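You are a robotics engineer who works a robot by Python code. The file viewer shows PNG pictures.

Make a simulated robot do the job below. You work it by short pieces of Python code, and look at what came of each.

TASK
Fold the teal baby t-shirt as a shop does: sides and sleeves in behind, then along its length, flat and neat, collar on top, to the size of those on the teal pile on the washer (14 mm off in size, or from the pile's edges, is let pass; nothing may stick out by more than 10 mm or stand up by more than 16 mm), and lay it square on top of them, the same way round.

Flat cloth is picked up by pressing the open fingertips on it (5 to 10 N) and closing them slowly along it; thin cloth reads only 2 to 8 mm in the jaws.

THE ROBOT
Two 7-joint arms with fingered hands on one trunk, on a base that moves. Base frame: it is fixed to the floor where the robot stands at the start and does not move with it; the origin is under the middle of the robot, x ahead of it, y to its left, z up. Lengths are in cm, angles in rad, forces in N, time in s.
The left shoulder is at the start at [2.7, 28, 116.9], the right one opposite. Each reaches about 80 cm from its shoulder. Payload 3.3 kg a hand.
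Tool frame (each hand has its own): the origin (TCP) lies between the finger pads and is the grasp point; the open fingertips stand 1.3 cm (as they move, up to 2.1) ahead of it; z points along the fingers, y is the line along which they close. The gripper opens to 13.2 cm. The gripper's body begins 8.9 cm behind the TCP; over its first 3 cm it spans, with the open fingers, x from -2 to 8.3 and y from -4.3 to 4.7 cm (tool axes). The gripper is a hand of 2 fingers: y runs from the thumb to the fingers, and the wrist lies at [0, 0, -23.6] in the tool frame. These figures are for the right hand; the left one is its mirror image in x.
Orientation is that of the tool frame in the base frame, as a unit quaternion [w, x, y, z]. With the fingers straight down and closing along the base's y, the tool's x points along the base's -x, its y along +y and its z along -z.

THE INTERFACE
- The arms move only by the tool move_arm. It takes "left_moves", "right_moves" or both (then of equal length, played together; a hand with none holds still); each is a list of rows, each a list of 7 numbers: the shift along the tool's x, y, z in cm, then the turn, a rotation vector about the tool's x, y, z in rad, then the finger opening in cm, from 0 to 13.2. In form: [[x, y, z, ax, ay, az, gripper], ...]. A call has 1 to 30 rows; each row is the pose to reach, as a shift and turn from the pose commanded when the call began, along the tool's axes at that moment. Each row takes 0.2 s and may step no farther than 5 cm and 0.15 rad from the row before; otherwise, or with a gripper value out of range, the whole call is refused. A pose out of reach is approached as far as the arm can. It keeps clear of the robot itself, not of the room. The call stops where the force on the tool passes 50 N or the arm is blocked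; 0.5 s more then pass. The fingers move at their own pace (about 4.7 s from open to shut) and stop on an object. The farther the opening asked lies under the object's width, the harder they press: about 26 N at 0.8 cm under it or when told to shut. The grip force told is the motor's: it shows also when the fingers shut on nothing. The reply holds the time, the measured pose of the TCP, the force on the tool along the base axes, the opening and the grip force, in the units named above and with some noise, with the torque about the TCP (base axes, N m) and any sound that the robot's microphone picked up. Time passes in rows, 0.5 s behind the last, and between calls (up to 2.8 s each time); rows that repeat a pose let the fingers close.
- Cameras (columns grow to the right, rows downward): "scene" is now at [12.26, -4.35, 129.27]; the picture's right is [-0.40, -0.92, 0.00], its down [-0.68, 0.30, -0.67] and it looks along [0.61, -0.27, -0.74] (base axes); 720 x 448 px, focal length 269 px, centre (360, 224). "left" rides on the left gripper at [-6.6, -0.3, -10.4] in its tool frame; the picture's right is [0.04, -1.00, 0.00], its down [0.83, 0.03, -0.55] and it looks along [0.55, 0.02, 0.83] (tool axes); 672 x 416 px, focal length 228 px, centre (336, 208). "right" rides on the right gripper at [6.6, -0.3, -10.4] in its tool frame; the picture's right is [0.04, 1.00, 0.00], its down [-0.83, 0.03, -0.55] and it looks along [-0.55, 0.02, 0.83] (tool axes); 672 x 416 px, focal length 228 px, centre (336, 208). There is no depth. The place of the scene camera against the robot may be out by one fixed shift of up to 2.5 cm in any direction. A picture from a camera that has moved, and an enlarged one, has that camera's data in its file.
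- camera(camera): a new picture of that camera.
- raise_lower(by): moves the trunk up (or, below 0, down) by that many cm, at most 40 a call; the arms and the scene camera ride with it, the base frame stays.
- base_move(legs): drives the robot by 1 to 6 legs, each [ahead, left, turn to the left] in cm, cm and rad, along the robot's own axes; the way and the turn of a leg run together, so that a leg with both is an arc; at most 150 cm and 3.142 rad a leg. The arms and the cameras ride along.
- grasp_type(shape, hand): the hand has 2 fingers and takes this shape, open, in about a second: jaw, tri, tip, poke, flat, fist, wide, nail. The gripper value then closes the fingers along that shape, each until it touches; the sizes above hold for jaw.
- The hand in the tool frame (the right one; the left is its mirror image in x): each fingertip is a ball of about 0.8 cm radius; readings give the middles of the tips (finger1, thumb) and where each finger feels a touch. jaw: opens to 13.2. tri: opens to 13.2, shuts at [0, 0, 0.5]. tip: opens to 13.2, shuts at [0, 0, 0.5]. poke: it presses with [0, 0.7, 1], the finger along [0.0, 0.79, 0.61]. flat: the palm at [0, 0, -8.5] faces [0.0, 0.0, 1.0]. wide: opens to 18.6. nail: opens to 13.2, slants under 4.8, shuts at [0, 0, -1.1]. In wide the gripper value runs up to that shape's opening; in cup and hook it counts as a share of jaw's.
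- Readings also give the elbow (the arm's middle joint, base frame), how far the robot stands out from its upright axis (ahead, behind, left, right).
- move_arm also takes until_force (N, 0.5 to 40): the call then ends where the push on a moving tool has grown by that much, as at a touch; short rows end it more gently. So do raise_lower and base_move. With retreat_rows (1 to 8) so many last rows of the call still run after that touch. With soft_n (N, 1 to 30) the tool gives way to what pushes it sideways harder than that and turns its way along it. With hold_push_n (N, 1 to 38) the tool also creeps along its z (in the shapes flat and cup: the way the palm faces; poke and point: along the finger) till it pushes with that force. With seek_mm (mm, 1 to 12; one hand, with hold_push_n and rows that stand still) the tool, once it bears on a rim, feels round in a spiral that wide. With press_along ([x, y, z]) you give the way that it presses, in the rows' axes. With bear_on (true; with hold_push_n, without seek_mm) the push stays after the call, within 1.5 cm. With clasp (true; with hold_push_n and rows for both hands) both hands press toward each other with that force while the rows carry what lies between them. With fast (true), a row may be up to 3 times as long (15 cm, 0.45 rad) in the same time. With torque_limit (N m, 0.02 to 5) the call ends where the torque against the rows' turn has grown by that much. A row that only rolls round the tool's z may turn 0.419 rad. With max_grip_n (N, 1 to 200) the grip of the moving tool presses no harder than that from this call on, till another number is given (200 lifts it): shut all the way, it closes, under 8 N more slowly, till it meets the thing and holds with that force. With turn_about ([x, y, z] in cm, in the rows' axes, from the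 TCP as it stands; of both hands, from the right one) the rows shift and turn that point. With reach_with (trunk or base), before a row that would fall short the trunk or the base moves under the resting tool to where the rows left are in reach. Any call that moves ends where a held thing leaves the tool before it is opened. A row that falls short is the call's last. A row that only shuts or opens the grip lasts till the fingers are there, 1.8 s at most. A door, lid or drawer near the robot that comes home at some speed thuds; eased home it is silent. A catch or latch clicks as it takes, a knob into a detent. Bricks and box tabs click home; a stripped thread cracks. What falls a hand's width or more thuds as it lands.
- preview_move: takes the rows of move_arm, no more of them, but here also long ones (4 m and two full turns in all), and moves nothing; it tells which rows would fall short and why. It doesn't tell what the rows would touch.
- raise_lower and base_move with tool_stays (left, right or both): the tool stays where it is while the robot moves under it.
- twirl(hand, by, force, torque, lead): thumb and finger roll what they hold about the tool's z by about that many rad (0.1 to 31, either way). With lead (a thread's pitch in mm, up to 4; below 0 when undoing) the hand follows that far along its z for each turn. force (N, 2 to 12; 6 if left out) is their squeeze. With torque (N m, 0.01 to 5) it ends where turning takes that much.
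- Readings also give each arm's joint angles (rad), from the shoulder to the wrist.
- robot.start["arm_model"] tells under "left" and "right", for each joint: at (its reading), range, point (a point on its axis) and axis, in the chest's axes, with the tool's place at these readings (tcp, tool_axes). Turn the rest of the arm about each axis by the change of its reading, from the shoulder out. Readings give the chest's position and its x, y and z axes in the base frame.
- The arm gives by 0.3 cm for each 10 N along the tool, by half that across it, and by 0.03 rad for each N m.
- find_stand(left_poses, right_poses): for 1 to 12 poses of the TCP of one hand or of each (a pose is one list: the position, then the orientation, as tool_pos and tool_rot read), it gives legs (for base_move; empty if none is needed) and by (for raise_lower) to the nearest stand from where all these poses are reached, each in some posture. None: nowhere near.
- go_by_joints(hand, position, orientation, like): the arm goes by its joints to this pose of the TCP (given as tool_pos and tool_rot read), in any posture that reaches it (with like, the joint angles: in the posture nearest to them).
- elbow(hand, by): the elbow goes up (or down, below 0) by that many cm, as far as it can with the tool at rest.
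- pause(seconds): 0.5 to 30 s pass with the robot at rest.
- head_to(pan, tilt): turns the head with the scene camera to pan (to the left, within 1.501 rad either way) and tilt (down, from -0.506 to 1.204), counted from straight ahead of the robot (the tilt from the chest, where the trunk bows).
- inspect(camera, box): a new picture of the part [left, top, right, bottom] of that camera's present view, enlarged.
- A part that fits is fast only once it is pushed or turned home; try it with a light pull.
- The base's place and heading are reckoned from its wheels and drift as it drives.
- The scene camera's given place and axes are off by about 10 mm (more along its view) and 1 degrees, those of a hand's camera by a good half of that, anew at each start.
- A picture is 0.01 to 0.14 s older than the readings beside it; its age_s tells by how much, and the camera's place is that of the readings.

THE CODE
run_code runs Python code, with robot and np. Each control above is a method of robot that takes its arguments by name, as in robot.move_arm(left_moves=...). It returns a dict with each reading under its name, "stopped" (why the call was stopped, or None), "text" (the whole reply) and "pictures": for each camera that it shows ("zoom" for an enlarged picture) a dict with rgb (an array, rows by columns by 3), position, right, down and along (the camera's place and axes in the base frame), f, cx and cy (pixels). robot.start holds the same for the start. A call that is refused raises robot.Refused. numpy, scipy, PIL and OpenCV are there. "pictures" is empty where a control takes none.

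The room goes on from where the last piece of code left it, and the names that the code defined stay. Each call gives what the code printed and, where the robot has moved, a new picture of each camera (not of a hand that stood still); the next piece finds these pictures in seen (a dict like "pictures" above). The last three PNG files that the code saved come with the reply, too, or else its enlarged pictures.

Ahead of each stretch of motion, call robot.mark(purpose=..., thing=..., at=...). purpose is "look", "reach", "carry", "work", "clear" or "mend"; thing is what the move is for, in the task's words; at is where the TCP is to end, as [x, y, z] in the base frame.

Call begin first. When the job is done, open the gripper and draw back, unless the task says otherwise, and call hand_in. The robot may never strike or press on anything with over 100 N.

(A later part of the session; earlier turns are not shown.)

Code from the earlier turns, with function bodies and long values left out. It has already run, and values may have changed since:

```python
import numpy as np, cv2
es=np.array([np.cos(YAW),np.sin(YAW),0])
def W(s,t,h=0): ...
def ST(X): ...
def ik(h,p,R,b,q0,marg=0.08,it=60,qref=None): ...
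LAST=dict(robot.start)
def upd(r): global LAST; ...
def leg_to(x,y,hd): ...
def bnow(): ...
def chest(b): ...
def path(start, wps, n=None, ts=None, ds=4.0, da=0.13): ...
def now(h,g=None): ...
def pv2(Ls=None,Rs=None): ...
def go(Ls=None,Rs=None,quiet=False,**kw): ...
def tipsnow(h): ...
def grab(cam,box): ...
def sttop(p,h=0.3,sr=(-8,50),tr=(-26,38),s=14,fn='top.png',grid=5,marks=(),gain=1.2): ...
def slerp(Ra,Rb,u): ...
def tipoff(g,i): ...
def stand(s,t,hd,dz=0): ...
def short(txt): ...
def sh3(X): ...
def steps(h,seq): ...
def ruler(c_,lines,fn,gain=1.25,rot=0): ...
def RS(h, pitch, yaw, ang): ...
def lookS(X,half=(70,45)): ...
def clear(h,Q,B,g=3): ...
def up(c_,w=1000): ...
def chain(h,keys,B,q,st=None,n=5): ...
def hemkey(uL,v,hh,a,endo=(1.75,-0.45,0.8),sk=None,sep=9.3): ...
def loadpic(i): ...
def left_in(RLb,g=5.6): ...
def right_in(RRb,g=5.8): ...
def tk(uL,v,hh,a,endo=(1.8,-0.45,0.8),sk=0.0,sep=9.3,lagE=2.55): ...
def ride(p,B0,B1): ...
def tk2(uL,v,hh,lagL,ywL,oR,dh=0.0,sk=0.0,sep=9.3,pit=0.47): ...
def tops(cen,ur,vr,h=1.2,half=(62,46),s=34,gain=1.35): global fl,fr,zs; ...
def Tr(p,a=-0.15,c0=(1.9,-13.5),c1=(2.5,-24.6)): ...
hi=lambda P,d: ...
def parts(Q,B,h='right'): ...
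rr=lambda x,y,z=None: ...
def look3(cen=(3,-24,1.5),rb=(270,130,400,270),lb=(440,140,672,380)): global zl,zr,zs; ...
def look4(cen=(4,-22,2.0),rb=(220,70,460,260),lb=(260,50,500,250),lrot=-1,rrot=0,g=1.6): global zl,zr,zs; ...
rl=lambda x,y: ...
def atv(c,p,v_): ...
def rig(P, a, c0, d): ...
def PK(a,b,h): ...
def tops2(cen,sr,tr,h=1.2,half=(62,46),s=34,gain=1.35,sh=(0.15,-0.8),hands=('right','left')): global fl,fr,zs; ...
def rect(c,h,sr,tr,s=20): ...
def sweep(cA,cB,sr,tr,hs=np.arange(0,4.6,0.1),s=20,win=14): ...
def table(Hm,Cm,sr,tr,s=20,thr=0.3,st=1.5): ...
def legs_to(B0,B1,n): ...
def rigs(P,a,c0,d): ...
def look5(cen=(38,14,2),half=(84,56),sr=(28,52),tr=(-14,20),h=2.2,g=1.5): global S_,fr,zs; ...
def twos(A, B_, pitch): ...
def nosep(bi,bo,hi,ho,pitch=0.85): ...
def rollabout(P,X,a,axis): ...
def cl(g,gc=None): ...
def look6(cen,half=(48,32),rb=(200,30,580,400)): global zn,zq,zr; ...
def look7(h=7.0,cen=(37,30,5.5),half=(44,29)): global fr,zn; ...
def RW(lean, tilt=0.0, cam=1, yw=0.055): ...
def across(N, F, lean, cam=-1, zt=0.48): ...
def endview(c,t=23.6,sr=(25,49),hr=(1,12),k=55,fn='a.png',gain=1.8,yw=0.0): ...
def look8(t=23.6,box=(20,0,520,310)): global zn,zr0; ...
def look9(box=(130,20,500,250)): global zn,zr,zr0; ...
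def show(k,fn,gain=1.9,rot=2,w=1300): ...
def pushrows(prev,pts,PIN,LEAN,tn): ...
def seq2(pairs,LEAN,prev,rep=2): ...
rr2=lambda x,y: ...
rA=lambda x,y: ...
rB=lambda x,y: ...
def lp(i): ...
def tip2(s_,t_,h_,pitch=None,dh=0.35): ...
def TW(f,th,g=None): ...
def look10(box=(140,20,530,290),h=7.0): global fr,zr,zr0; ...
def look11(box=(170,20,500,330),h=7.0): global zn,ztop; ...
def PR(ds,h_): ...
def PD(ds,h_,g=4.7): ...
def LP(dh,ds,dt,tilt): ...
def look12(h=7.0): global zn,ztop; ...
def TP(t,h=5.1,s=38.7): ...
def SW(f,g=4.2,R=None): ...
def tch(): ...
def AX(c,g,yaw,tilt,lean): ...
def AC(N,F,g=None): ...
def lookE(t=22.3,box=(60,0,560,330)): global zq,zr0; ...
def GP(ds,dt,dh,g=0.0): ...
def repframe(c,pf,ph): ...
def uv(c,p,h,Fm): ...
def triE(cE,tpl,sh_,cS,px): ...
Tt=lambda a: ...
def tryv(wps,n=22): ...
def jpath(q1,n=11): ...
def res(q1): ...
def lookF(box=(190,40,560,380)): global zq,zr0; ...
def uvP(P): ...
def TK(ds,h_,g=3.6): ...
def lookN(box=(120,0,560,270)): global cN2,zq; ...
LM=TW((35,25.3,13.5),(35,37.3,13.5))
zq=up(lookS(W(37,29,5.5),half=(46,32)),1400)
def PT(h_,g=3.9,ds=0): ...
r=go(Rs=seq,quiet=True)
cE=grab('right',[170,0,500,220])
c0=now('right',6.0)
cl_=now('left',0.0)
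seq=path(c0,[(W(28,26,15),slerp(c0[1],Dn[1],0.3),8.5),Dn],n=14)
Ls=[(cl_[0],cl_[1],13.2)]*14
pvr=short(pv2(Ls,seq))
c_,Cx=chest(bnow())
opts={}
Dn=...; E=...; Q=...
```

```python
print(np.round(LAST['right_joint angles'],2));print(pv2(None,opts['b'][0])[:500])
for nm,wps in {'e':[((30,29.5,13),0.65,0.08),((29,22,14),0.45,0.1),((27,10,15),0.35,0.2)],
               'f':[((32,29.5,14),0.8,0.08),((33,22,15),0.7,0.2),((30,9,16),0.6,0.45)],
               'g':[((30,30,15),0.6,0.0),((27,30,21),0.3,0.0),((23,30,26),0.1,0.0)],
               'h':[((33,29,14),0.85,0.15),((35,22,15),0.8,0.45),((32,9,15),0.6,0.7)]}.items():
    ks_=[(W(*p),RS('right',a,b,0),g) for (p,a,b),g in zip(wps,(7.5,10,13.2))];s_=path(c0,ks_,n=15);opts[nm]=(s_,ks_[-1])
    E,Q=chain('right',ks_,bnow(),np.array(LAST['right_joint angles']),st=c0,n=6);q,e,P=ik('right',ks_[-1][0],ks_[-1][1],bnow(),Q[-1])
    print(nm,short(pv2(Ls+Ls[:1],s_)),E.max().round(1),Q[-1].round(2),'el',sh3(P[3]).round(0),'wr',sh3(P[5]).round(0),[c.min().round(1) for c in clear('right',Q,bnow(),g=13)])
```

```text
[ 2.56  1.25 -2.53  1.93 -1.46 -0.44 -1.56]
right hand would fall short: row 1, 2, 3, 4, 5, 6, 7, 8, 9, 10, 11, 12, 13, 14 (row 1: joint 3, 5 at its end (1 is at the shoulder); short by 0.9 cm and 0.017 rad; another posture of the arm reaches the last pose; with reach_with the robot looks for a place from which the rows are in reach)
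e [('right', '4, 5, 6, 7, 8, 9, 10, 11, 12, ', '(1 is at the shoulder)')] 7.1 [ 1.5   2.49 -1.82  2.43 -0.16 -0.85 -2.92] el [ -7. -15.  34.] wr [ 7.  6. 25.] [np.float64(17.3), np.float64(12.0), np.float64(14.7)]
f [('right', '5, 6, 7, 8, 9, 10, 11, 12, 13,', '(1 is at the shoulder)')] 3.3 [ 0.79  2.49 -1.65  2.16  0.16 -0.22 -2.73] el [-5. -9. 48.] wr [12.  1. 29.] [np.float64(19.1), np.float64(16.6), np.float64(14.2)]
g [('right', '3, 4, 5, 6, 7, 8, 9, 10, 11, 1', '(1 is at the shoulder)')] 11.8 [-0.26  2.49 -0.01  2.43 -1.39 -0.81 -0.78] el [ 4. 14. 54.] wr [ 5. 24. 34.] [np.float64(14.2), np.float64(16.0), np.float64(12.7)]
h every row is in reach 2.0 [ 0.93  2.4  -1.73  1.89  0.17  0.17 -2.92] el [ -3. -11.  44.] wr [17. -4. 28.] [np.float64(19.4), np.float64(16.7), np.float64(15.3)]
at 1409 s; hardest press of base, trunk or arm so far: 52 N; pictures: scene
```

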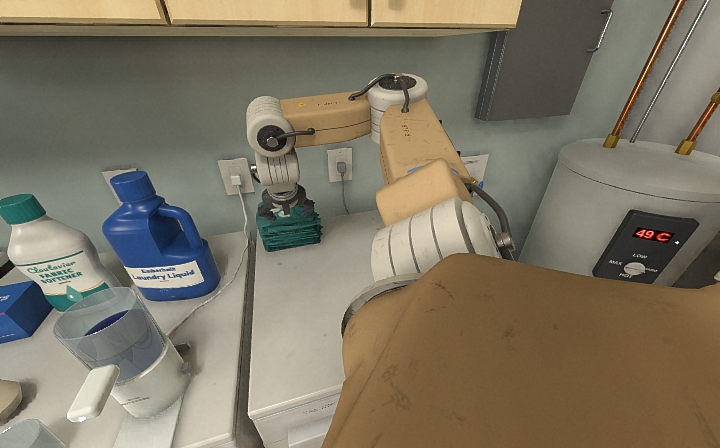

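```python
B=bnow();BB=stand(-51.4,21.8,B[2],B[3])
robot.mark(purpose='clear',thing='teal baby t-shirt',at=(c0[0]-8.4*es).round(1).tolist())
r=go(Ls=[(cl_[0],cl_[1],13.2)]*8,Rs=[(c0[0],c0[1],13.2)]*8,quiet=True);print(r['stopped'],r['left_width'],r['right_width'])
r=upd(robot.base_move(legs=[leg_to(*BB[:3])]));print(r['stopped'],ST(np.array([*bnow()[:2],0])),[sh3(t) for t in tipsnow('right')],r['left_width'],r['right_width'],r['right_ft_force'],r['left_ft_force'])
cE2=grab('right',[200,0,480,190]);print(sh3(cE2['position']));ruler(up(cE2,1300),[],'r.png',1.6)
sttop(cE2,h=7,sr=(26,50),tr=(17,44),s=36,fn='a.png',grid=2,gain=1.6)
zq=up(lookS(W(37,29,5.5),half=(46,32)),1400);ruler(zq,[],'s.png',1.6)
```

```text
None 12.98 13.07
None [-51.60240322  21.48348684] [array([21.45, 22.42, 11.91]), array([19.92, 37.08, 11.92])] 12.98 13.07 [0.2, 0.3, 0.9] [1.7, 1.9, -1.3]
[19.25 29.74 23.79]
at 1414 s; hardest press of base, trunk or arm so far: 52 N; pictures: scene, right, left, r.png, a.png, s.png
```

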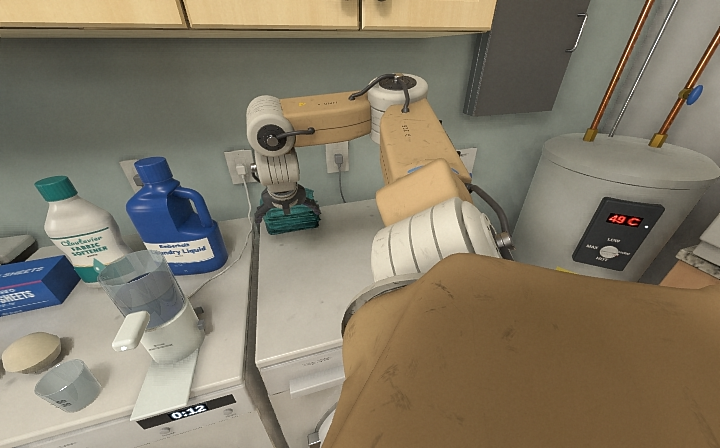

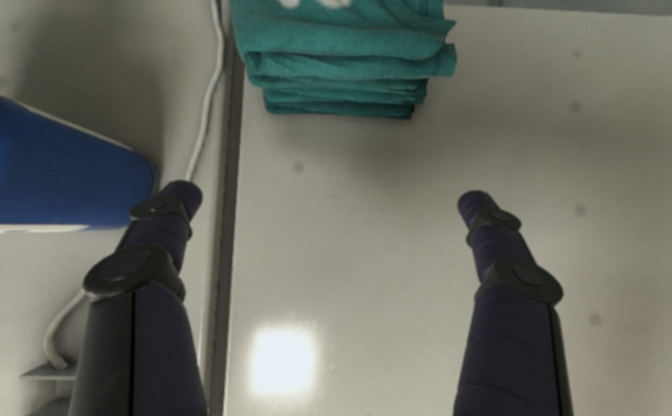

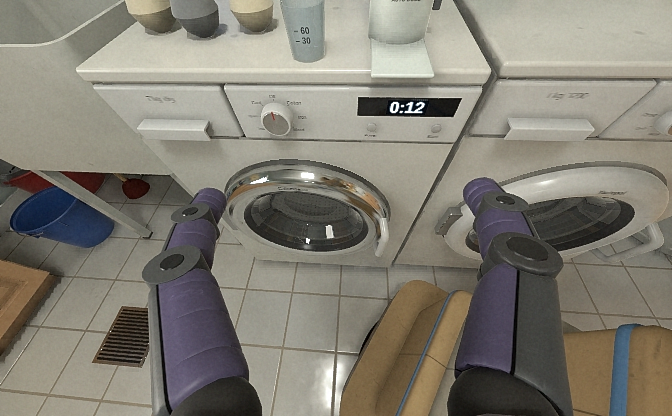

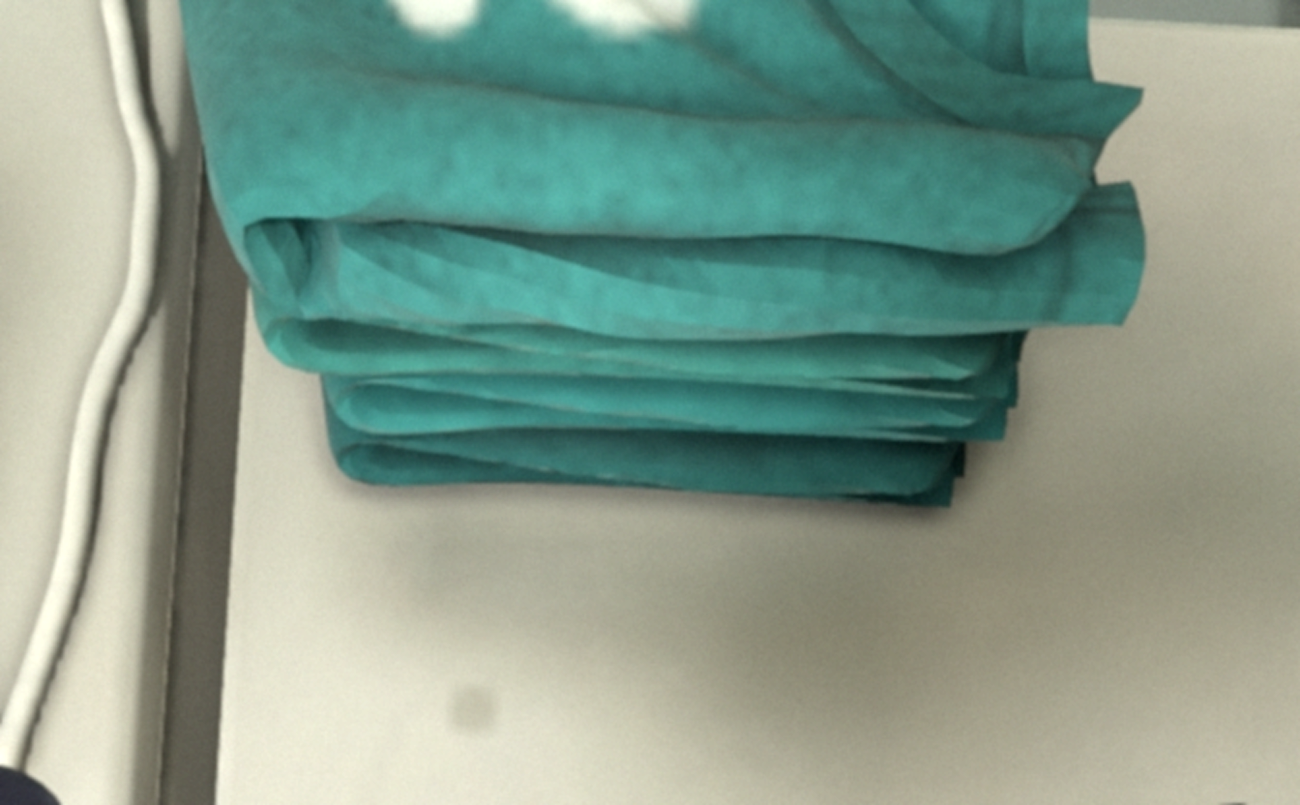

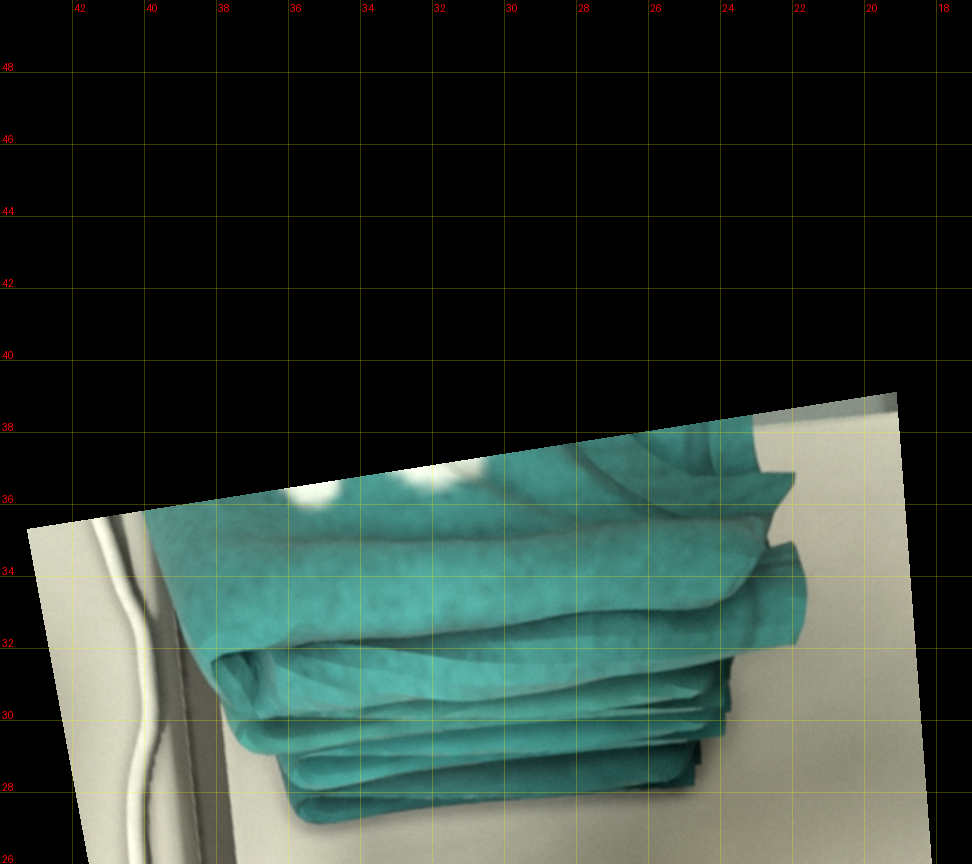

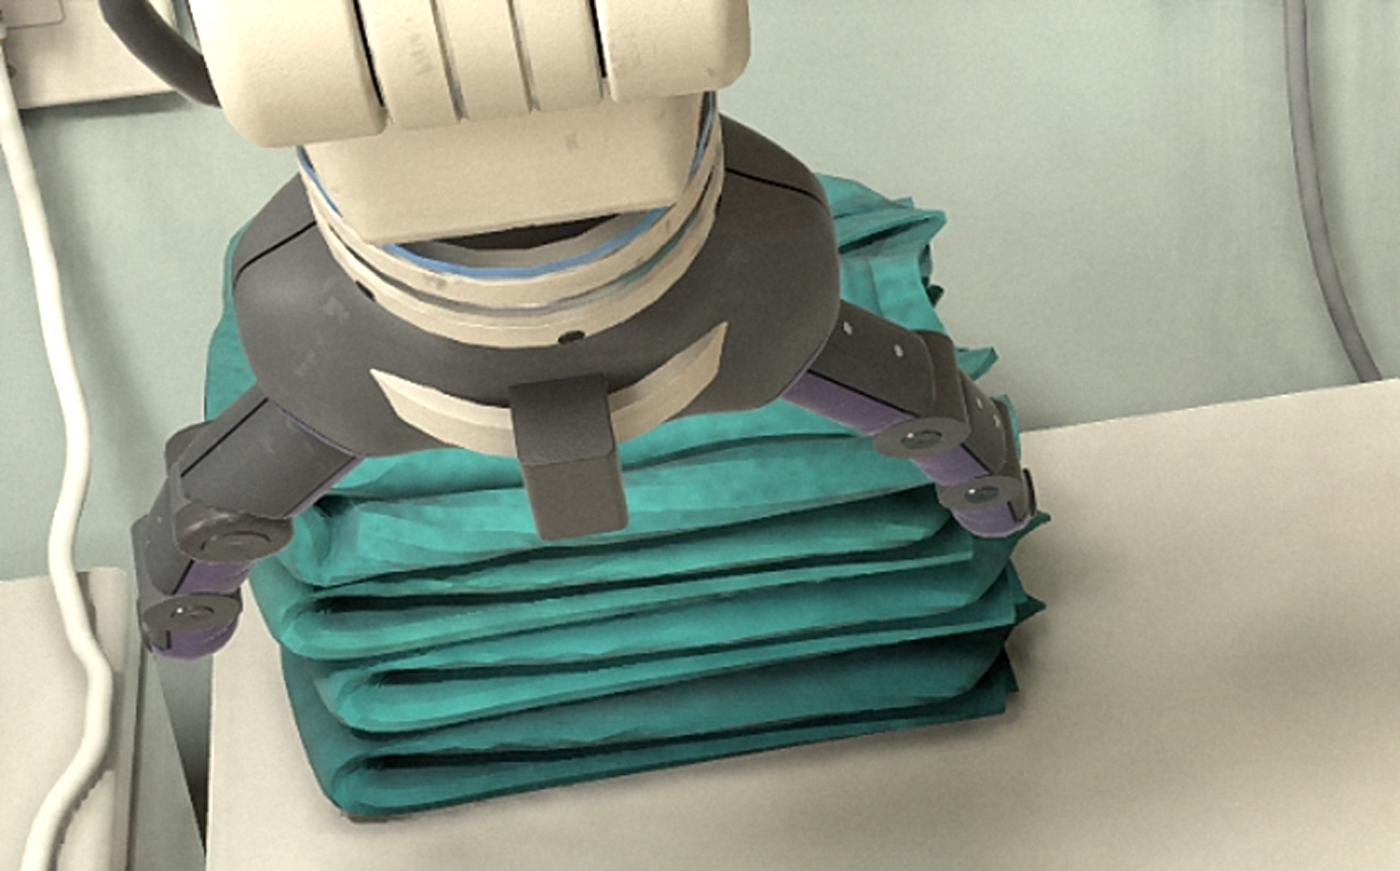

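```python
sr,tr=(30.5,37.5),(21,40.5)
Hm,Cm=sweep(cE,cE2,sr,tr,hs=np.arange(6,10.5,0.1),s=20,win=11);table(Hm,Cm,sr,tr,thr=0.35,st=1.3)
r=upd(robot.pause(seconds=3));cE3=grab('right',[200,0,480,190])
g0_=cv2.cvtColor(cE2['rgb'],cv2.COLOR_RGB2GRAY);g1_=cv2.cvtColor(cE3['rgb'],cv2.COLOR_RGB2GRAY)
a_=rect(cE2,7,(29,36),(22,39),20)[...,1].astype('f4');b_=rect(cE3,7,(29,36),(22,39),20)[...,1].astype('f4');print('shift cm',np.array(cv2.phaseCorrelate(a_,b_)[0])/20)
ruler(up(cE3,1300),[],'r.png',1.6)
```

```text
39.5  38.2  36.9  35.6  34.3  33.0  31.7  30.4  29.1  27.8  26.5  25.2  23.9  22.6  21.3
 36.5     .   7.4   7.8     .     .     .   6.0     .   7.2   7.2   7.2   7.1   7.2   7.5   7.5
 35.5     .     .   8.4     .     .   6.0   7.9   7.7   7.5   7.3   7.3   7.3   7.3   7.7   7.6
 34.5   6.5   6.1   8.6   9.4     .   8.2   8.1   8.0   7.9   7.8   7.7   9.4     .   9.8   6.9
 33.5   6.9   7.1   8.5   8.5   8.6   8.5   8.4   8.4   8.2     .     .   9.6     .  10.2   7.3
 32.5   7.0   7.6   8.8   8.9   9.0   7.9   8.0   8.0   8.1   8.2   8.0   7.8   8.5   8.7   8.1
 31.5  10.4   7.7   8.6   8.4   8.2   8.0   8.0   8.1   8.1   8.1   7.9   7.7     .   9.5   8.6
shift cm [-0.00085844  0.01396016]
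at 1417 s; hardest press of base, trunk or arm so far: 52 N; pictures: scene, r.png
```

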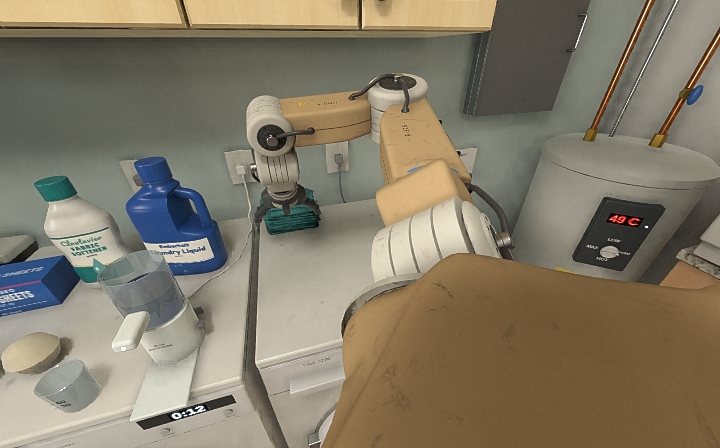

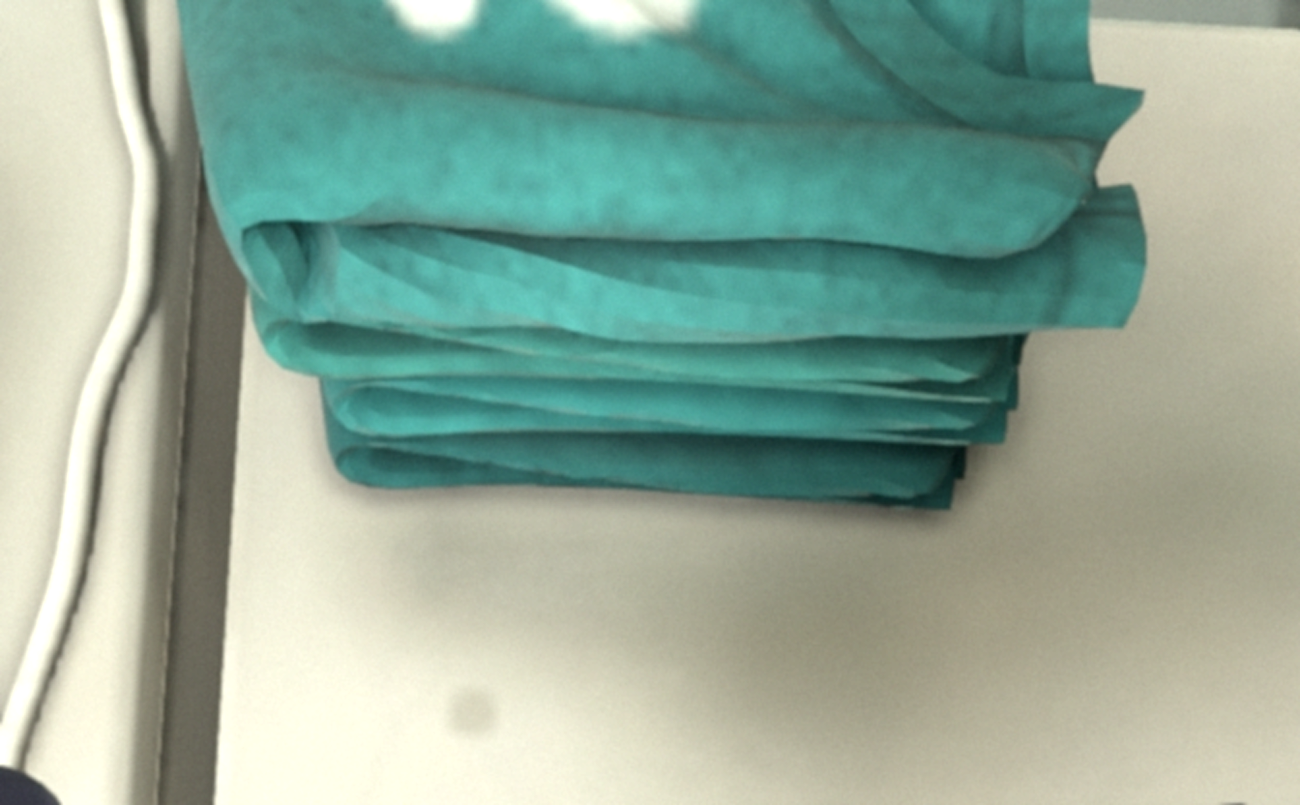

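Request:
hand_in()

```text
Handed in.
```

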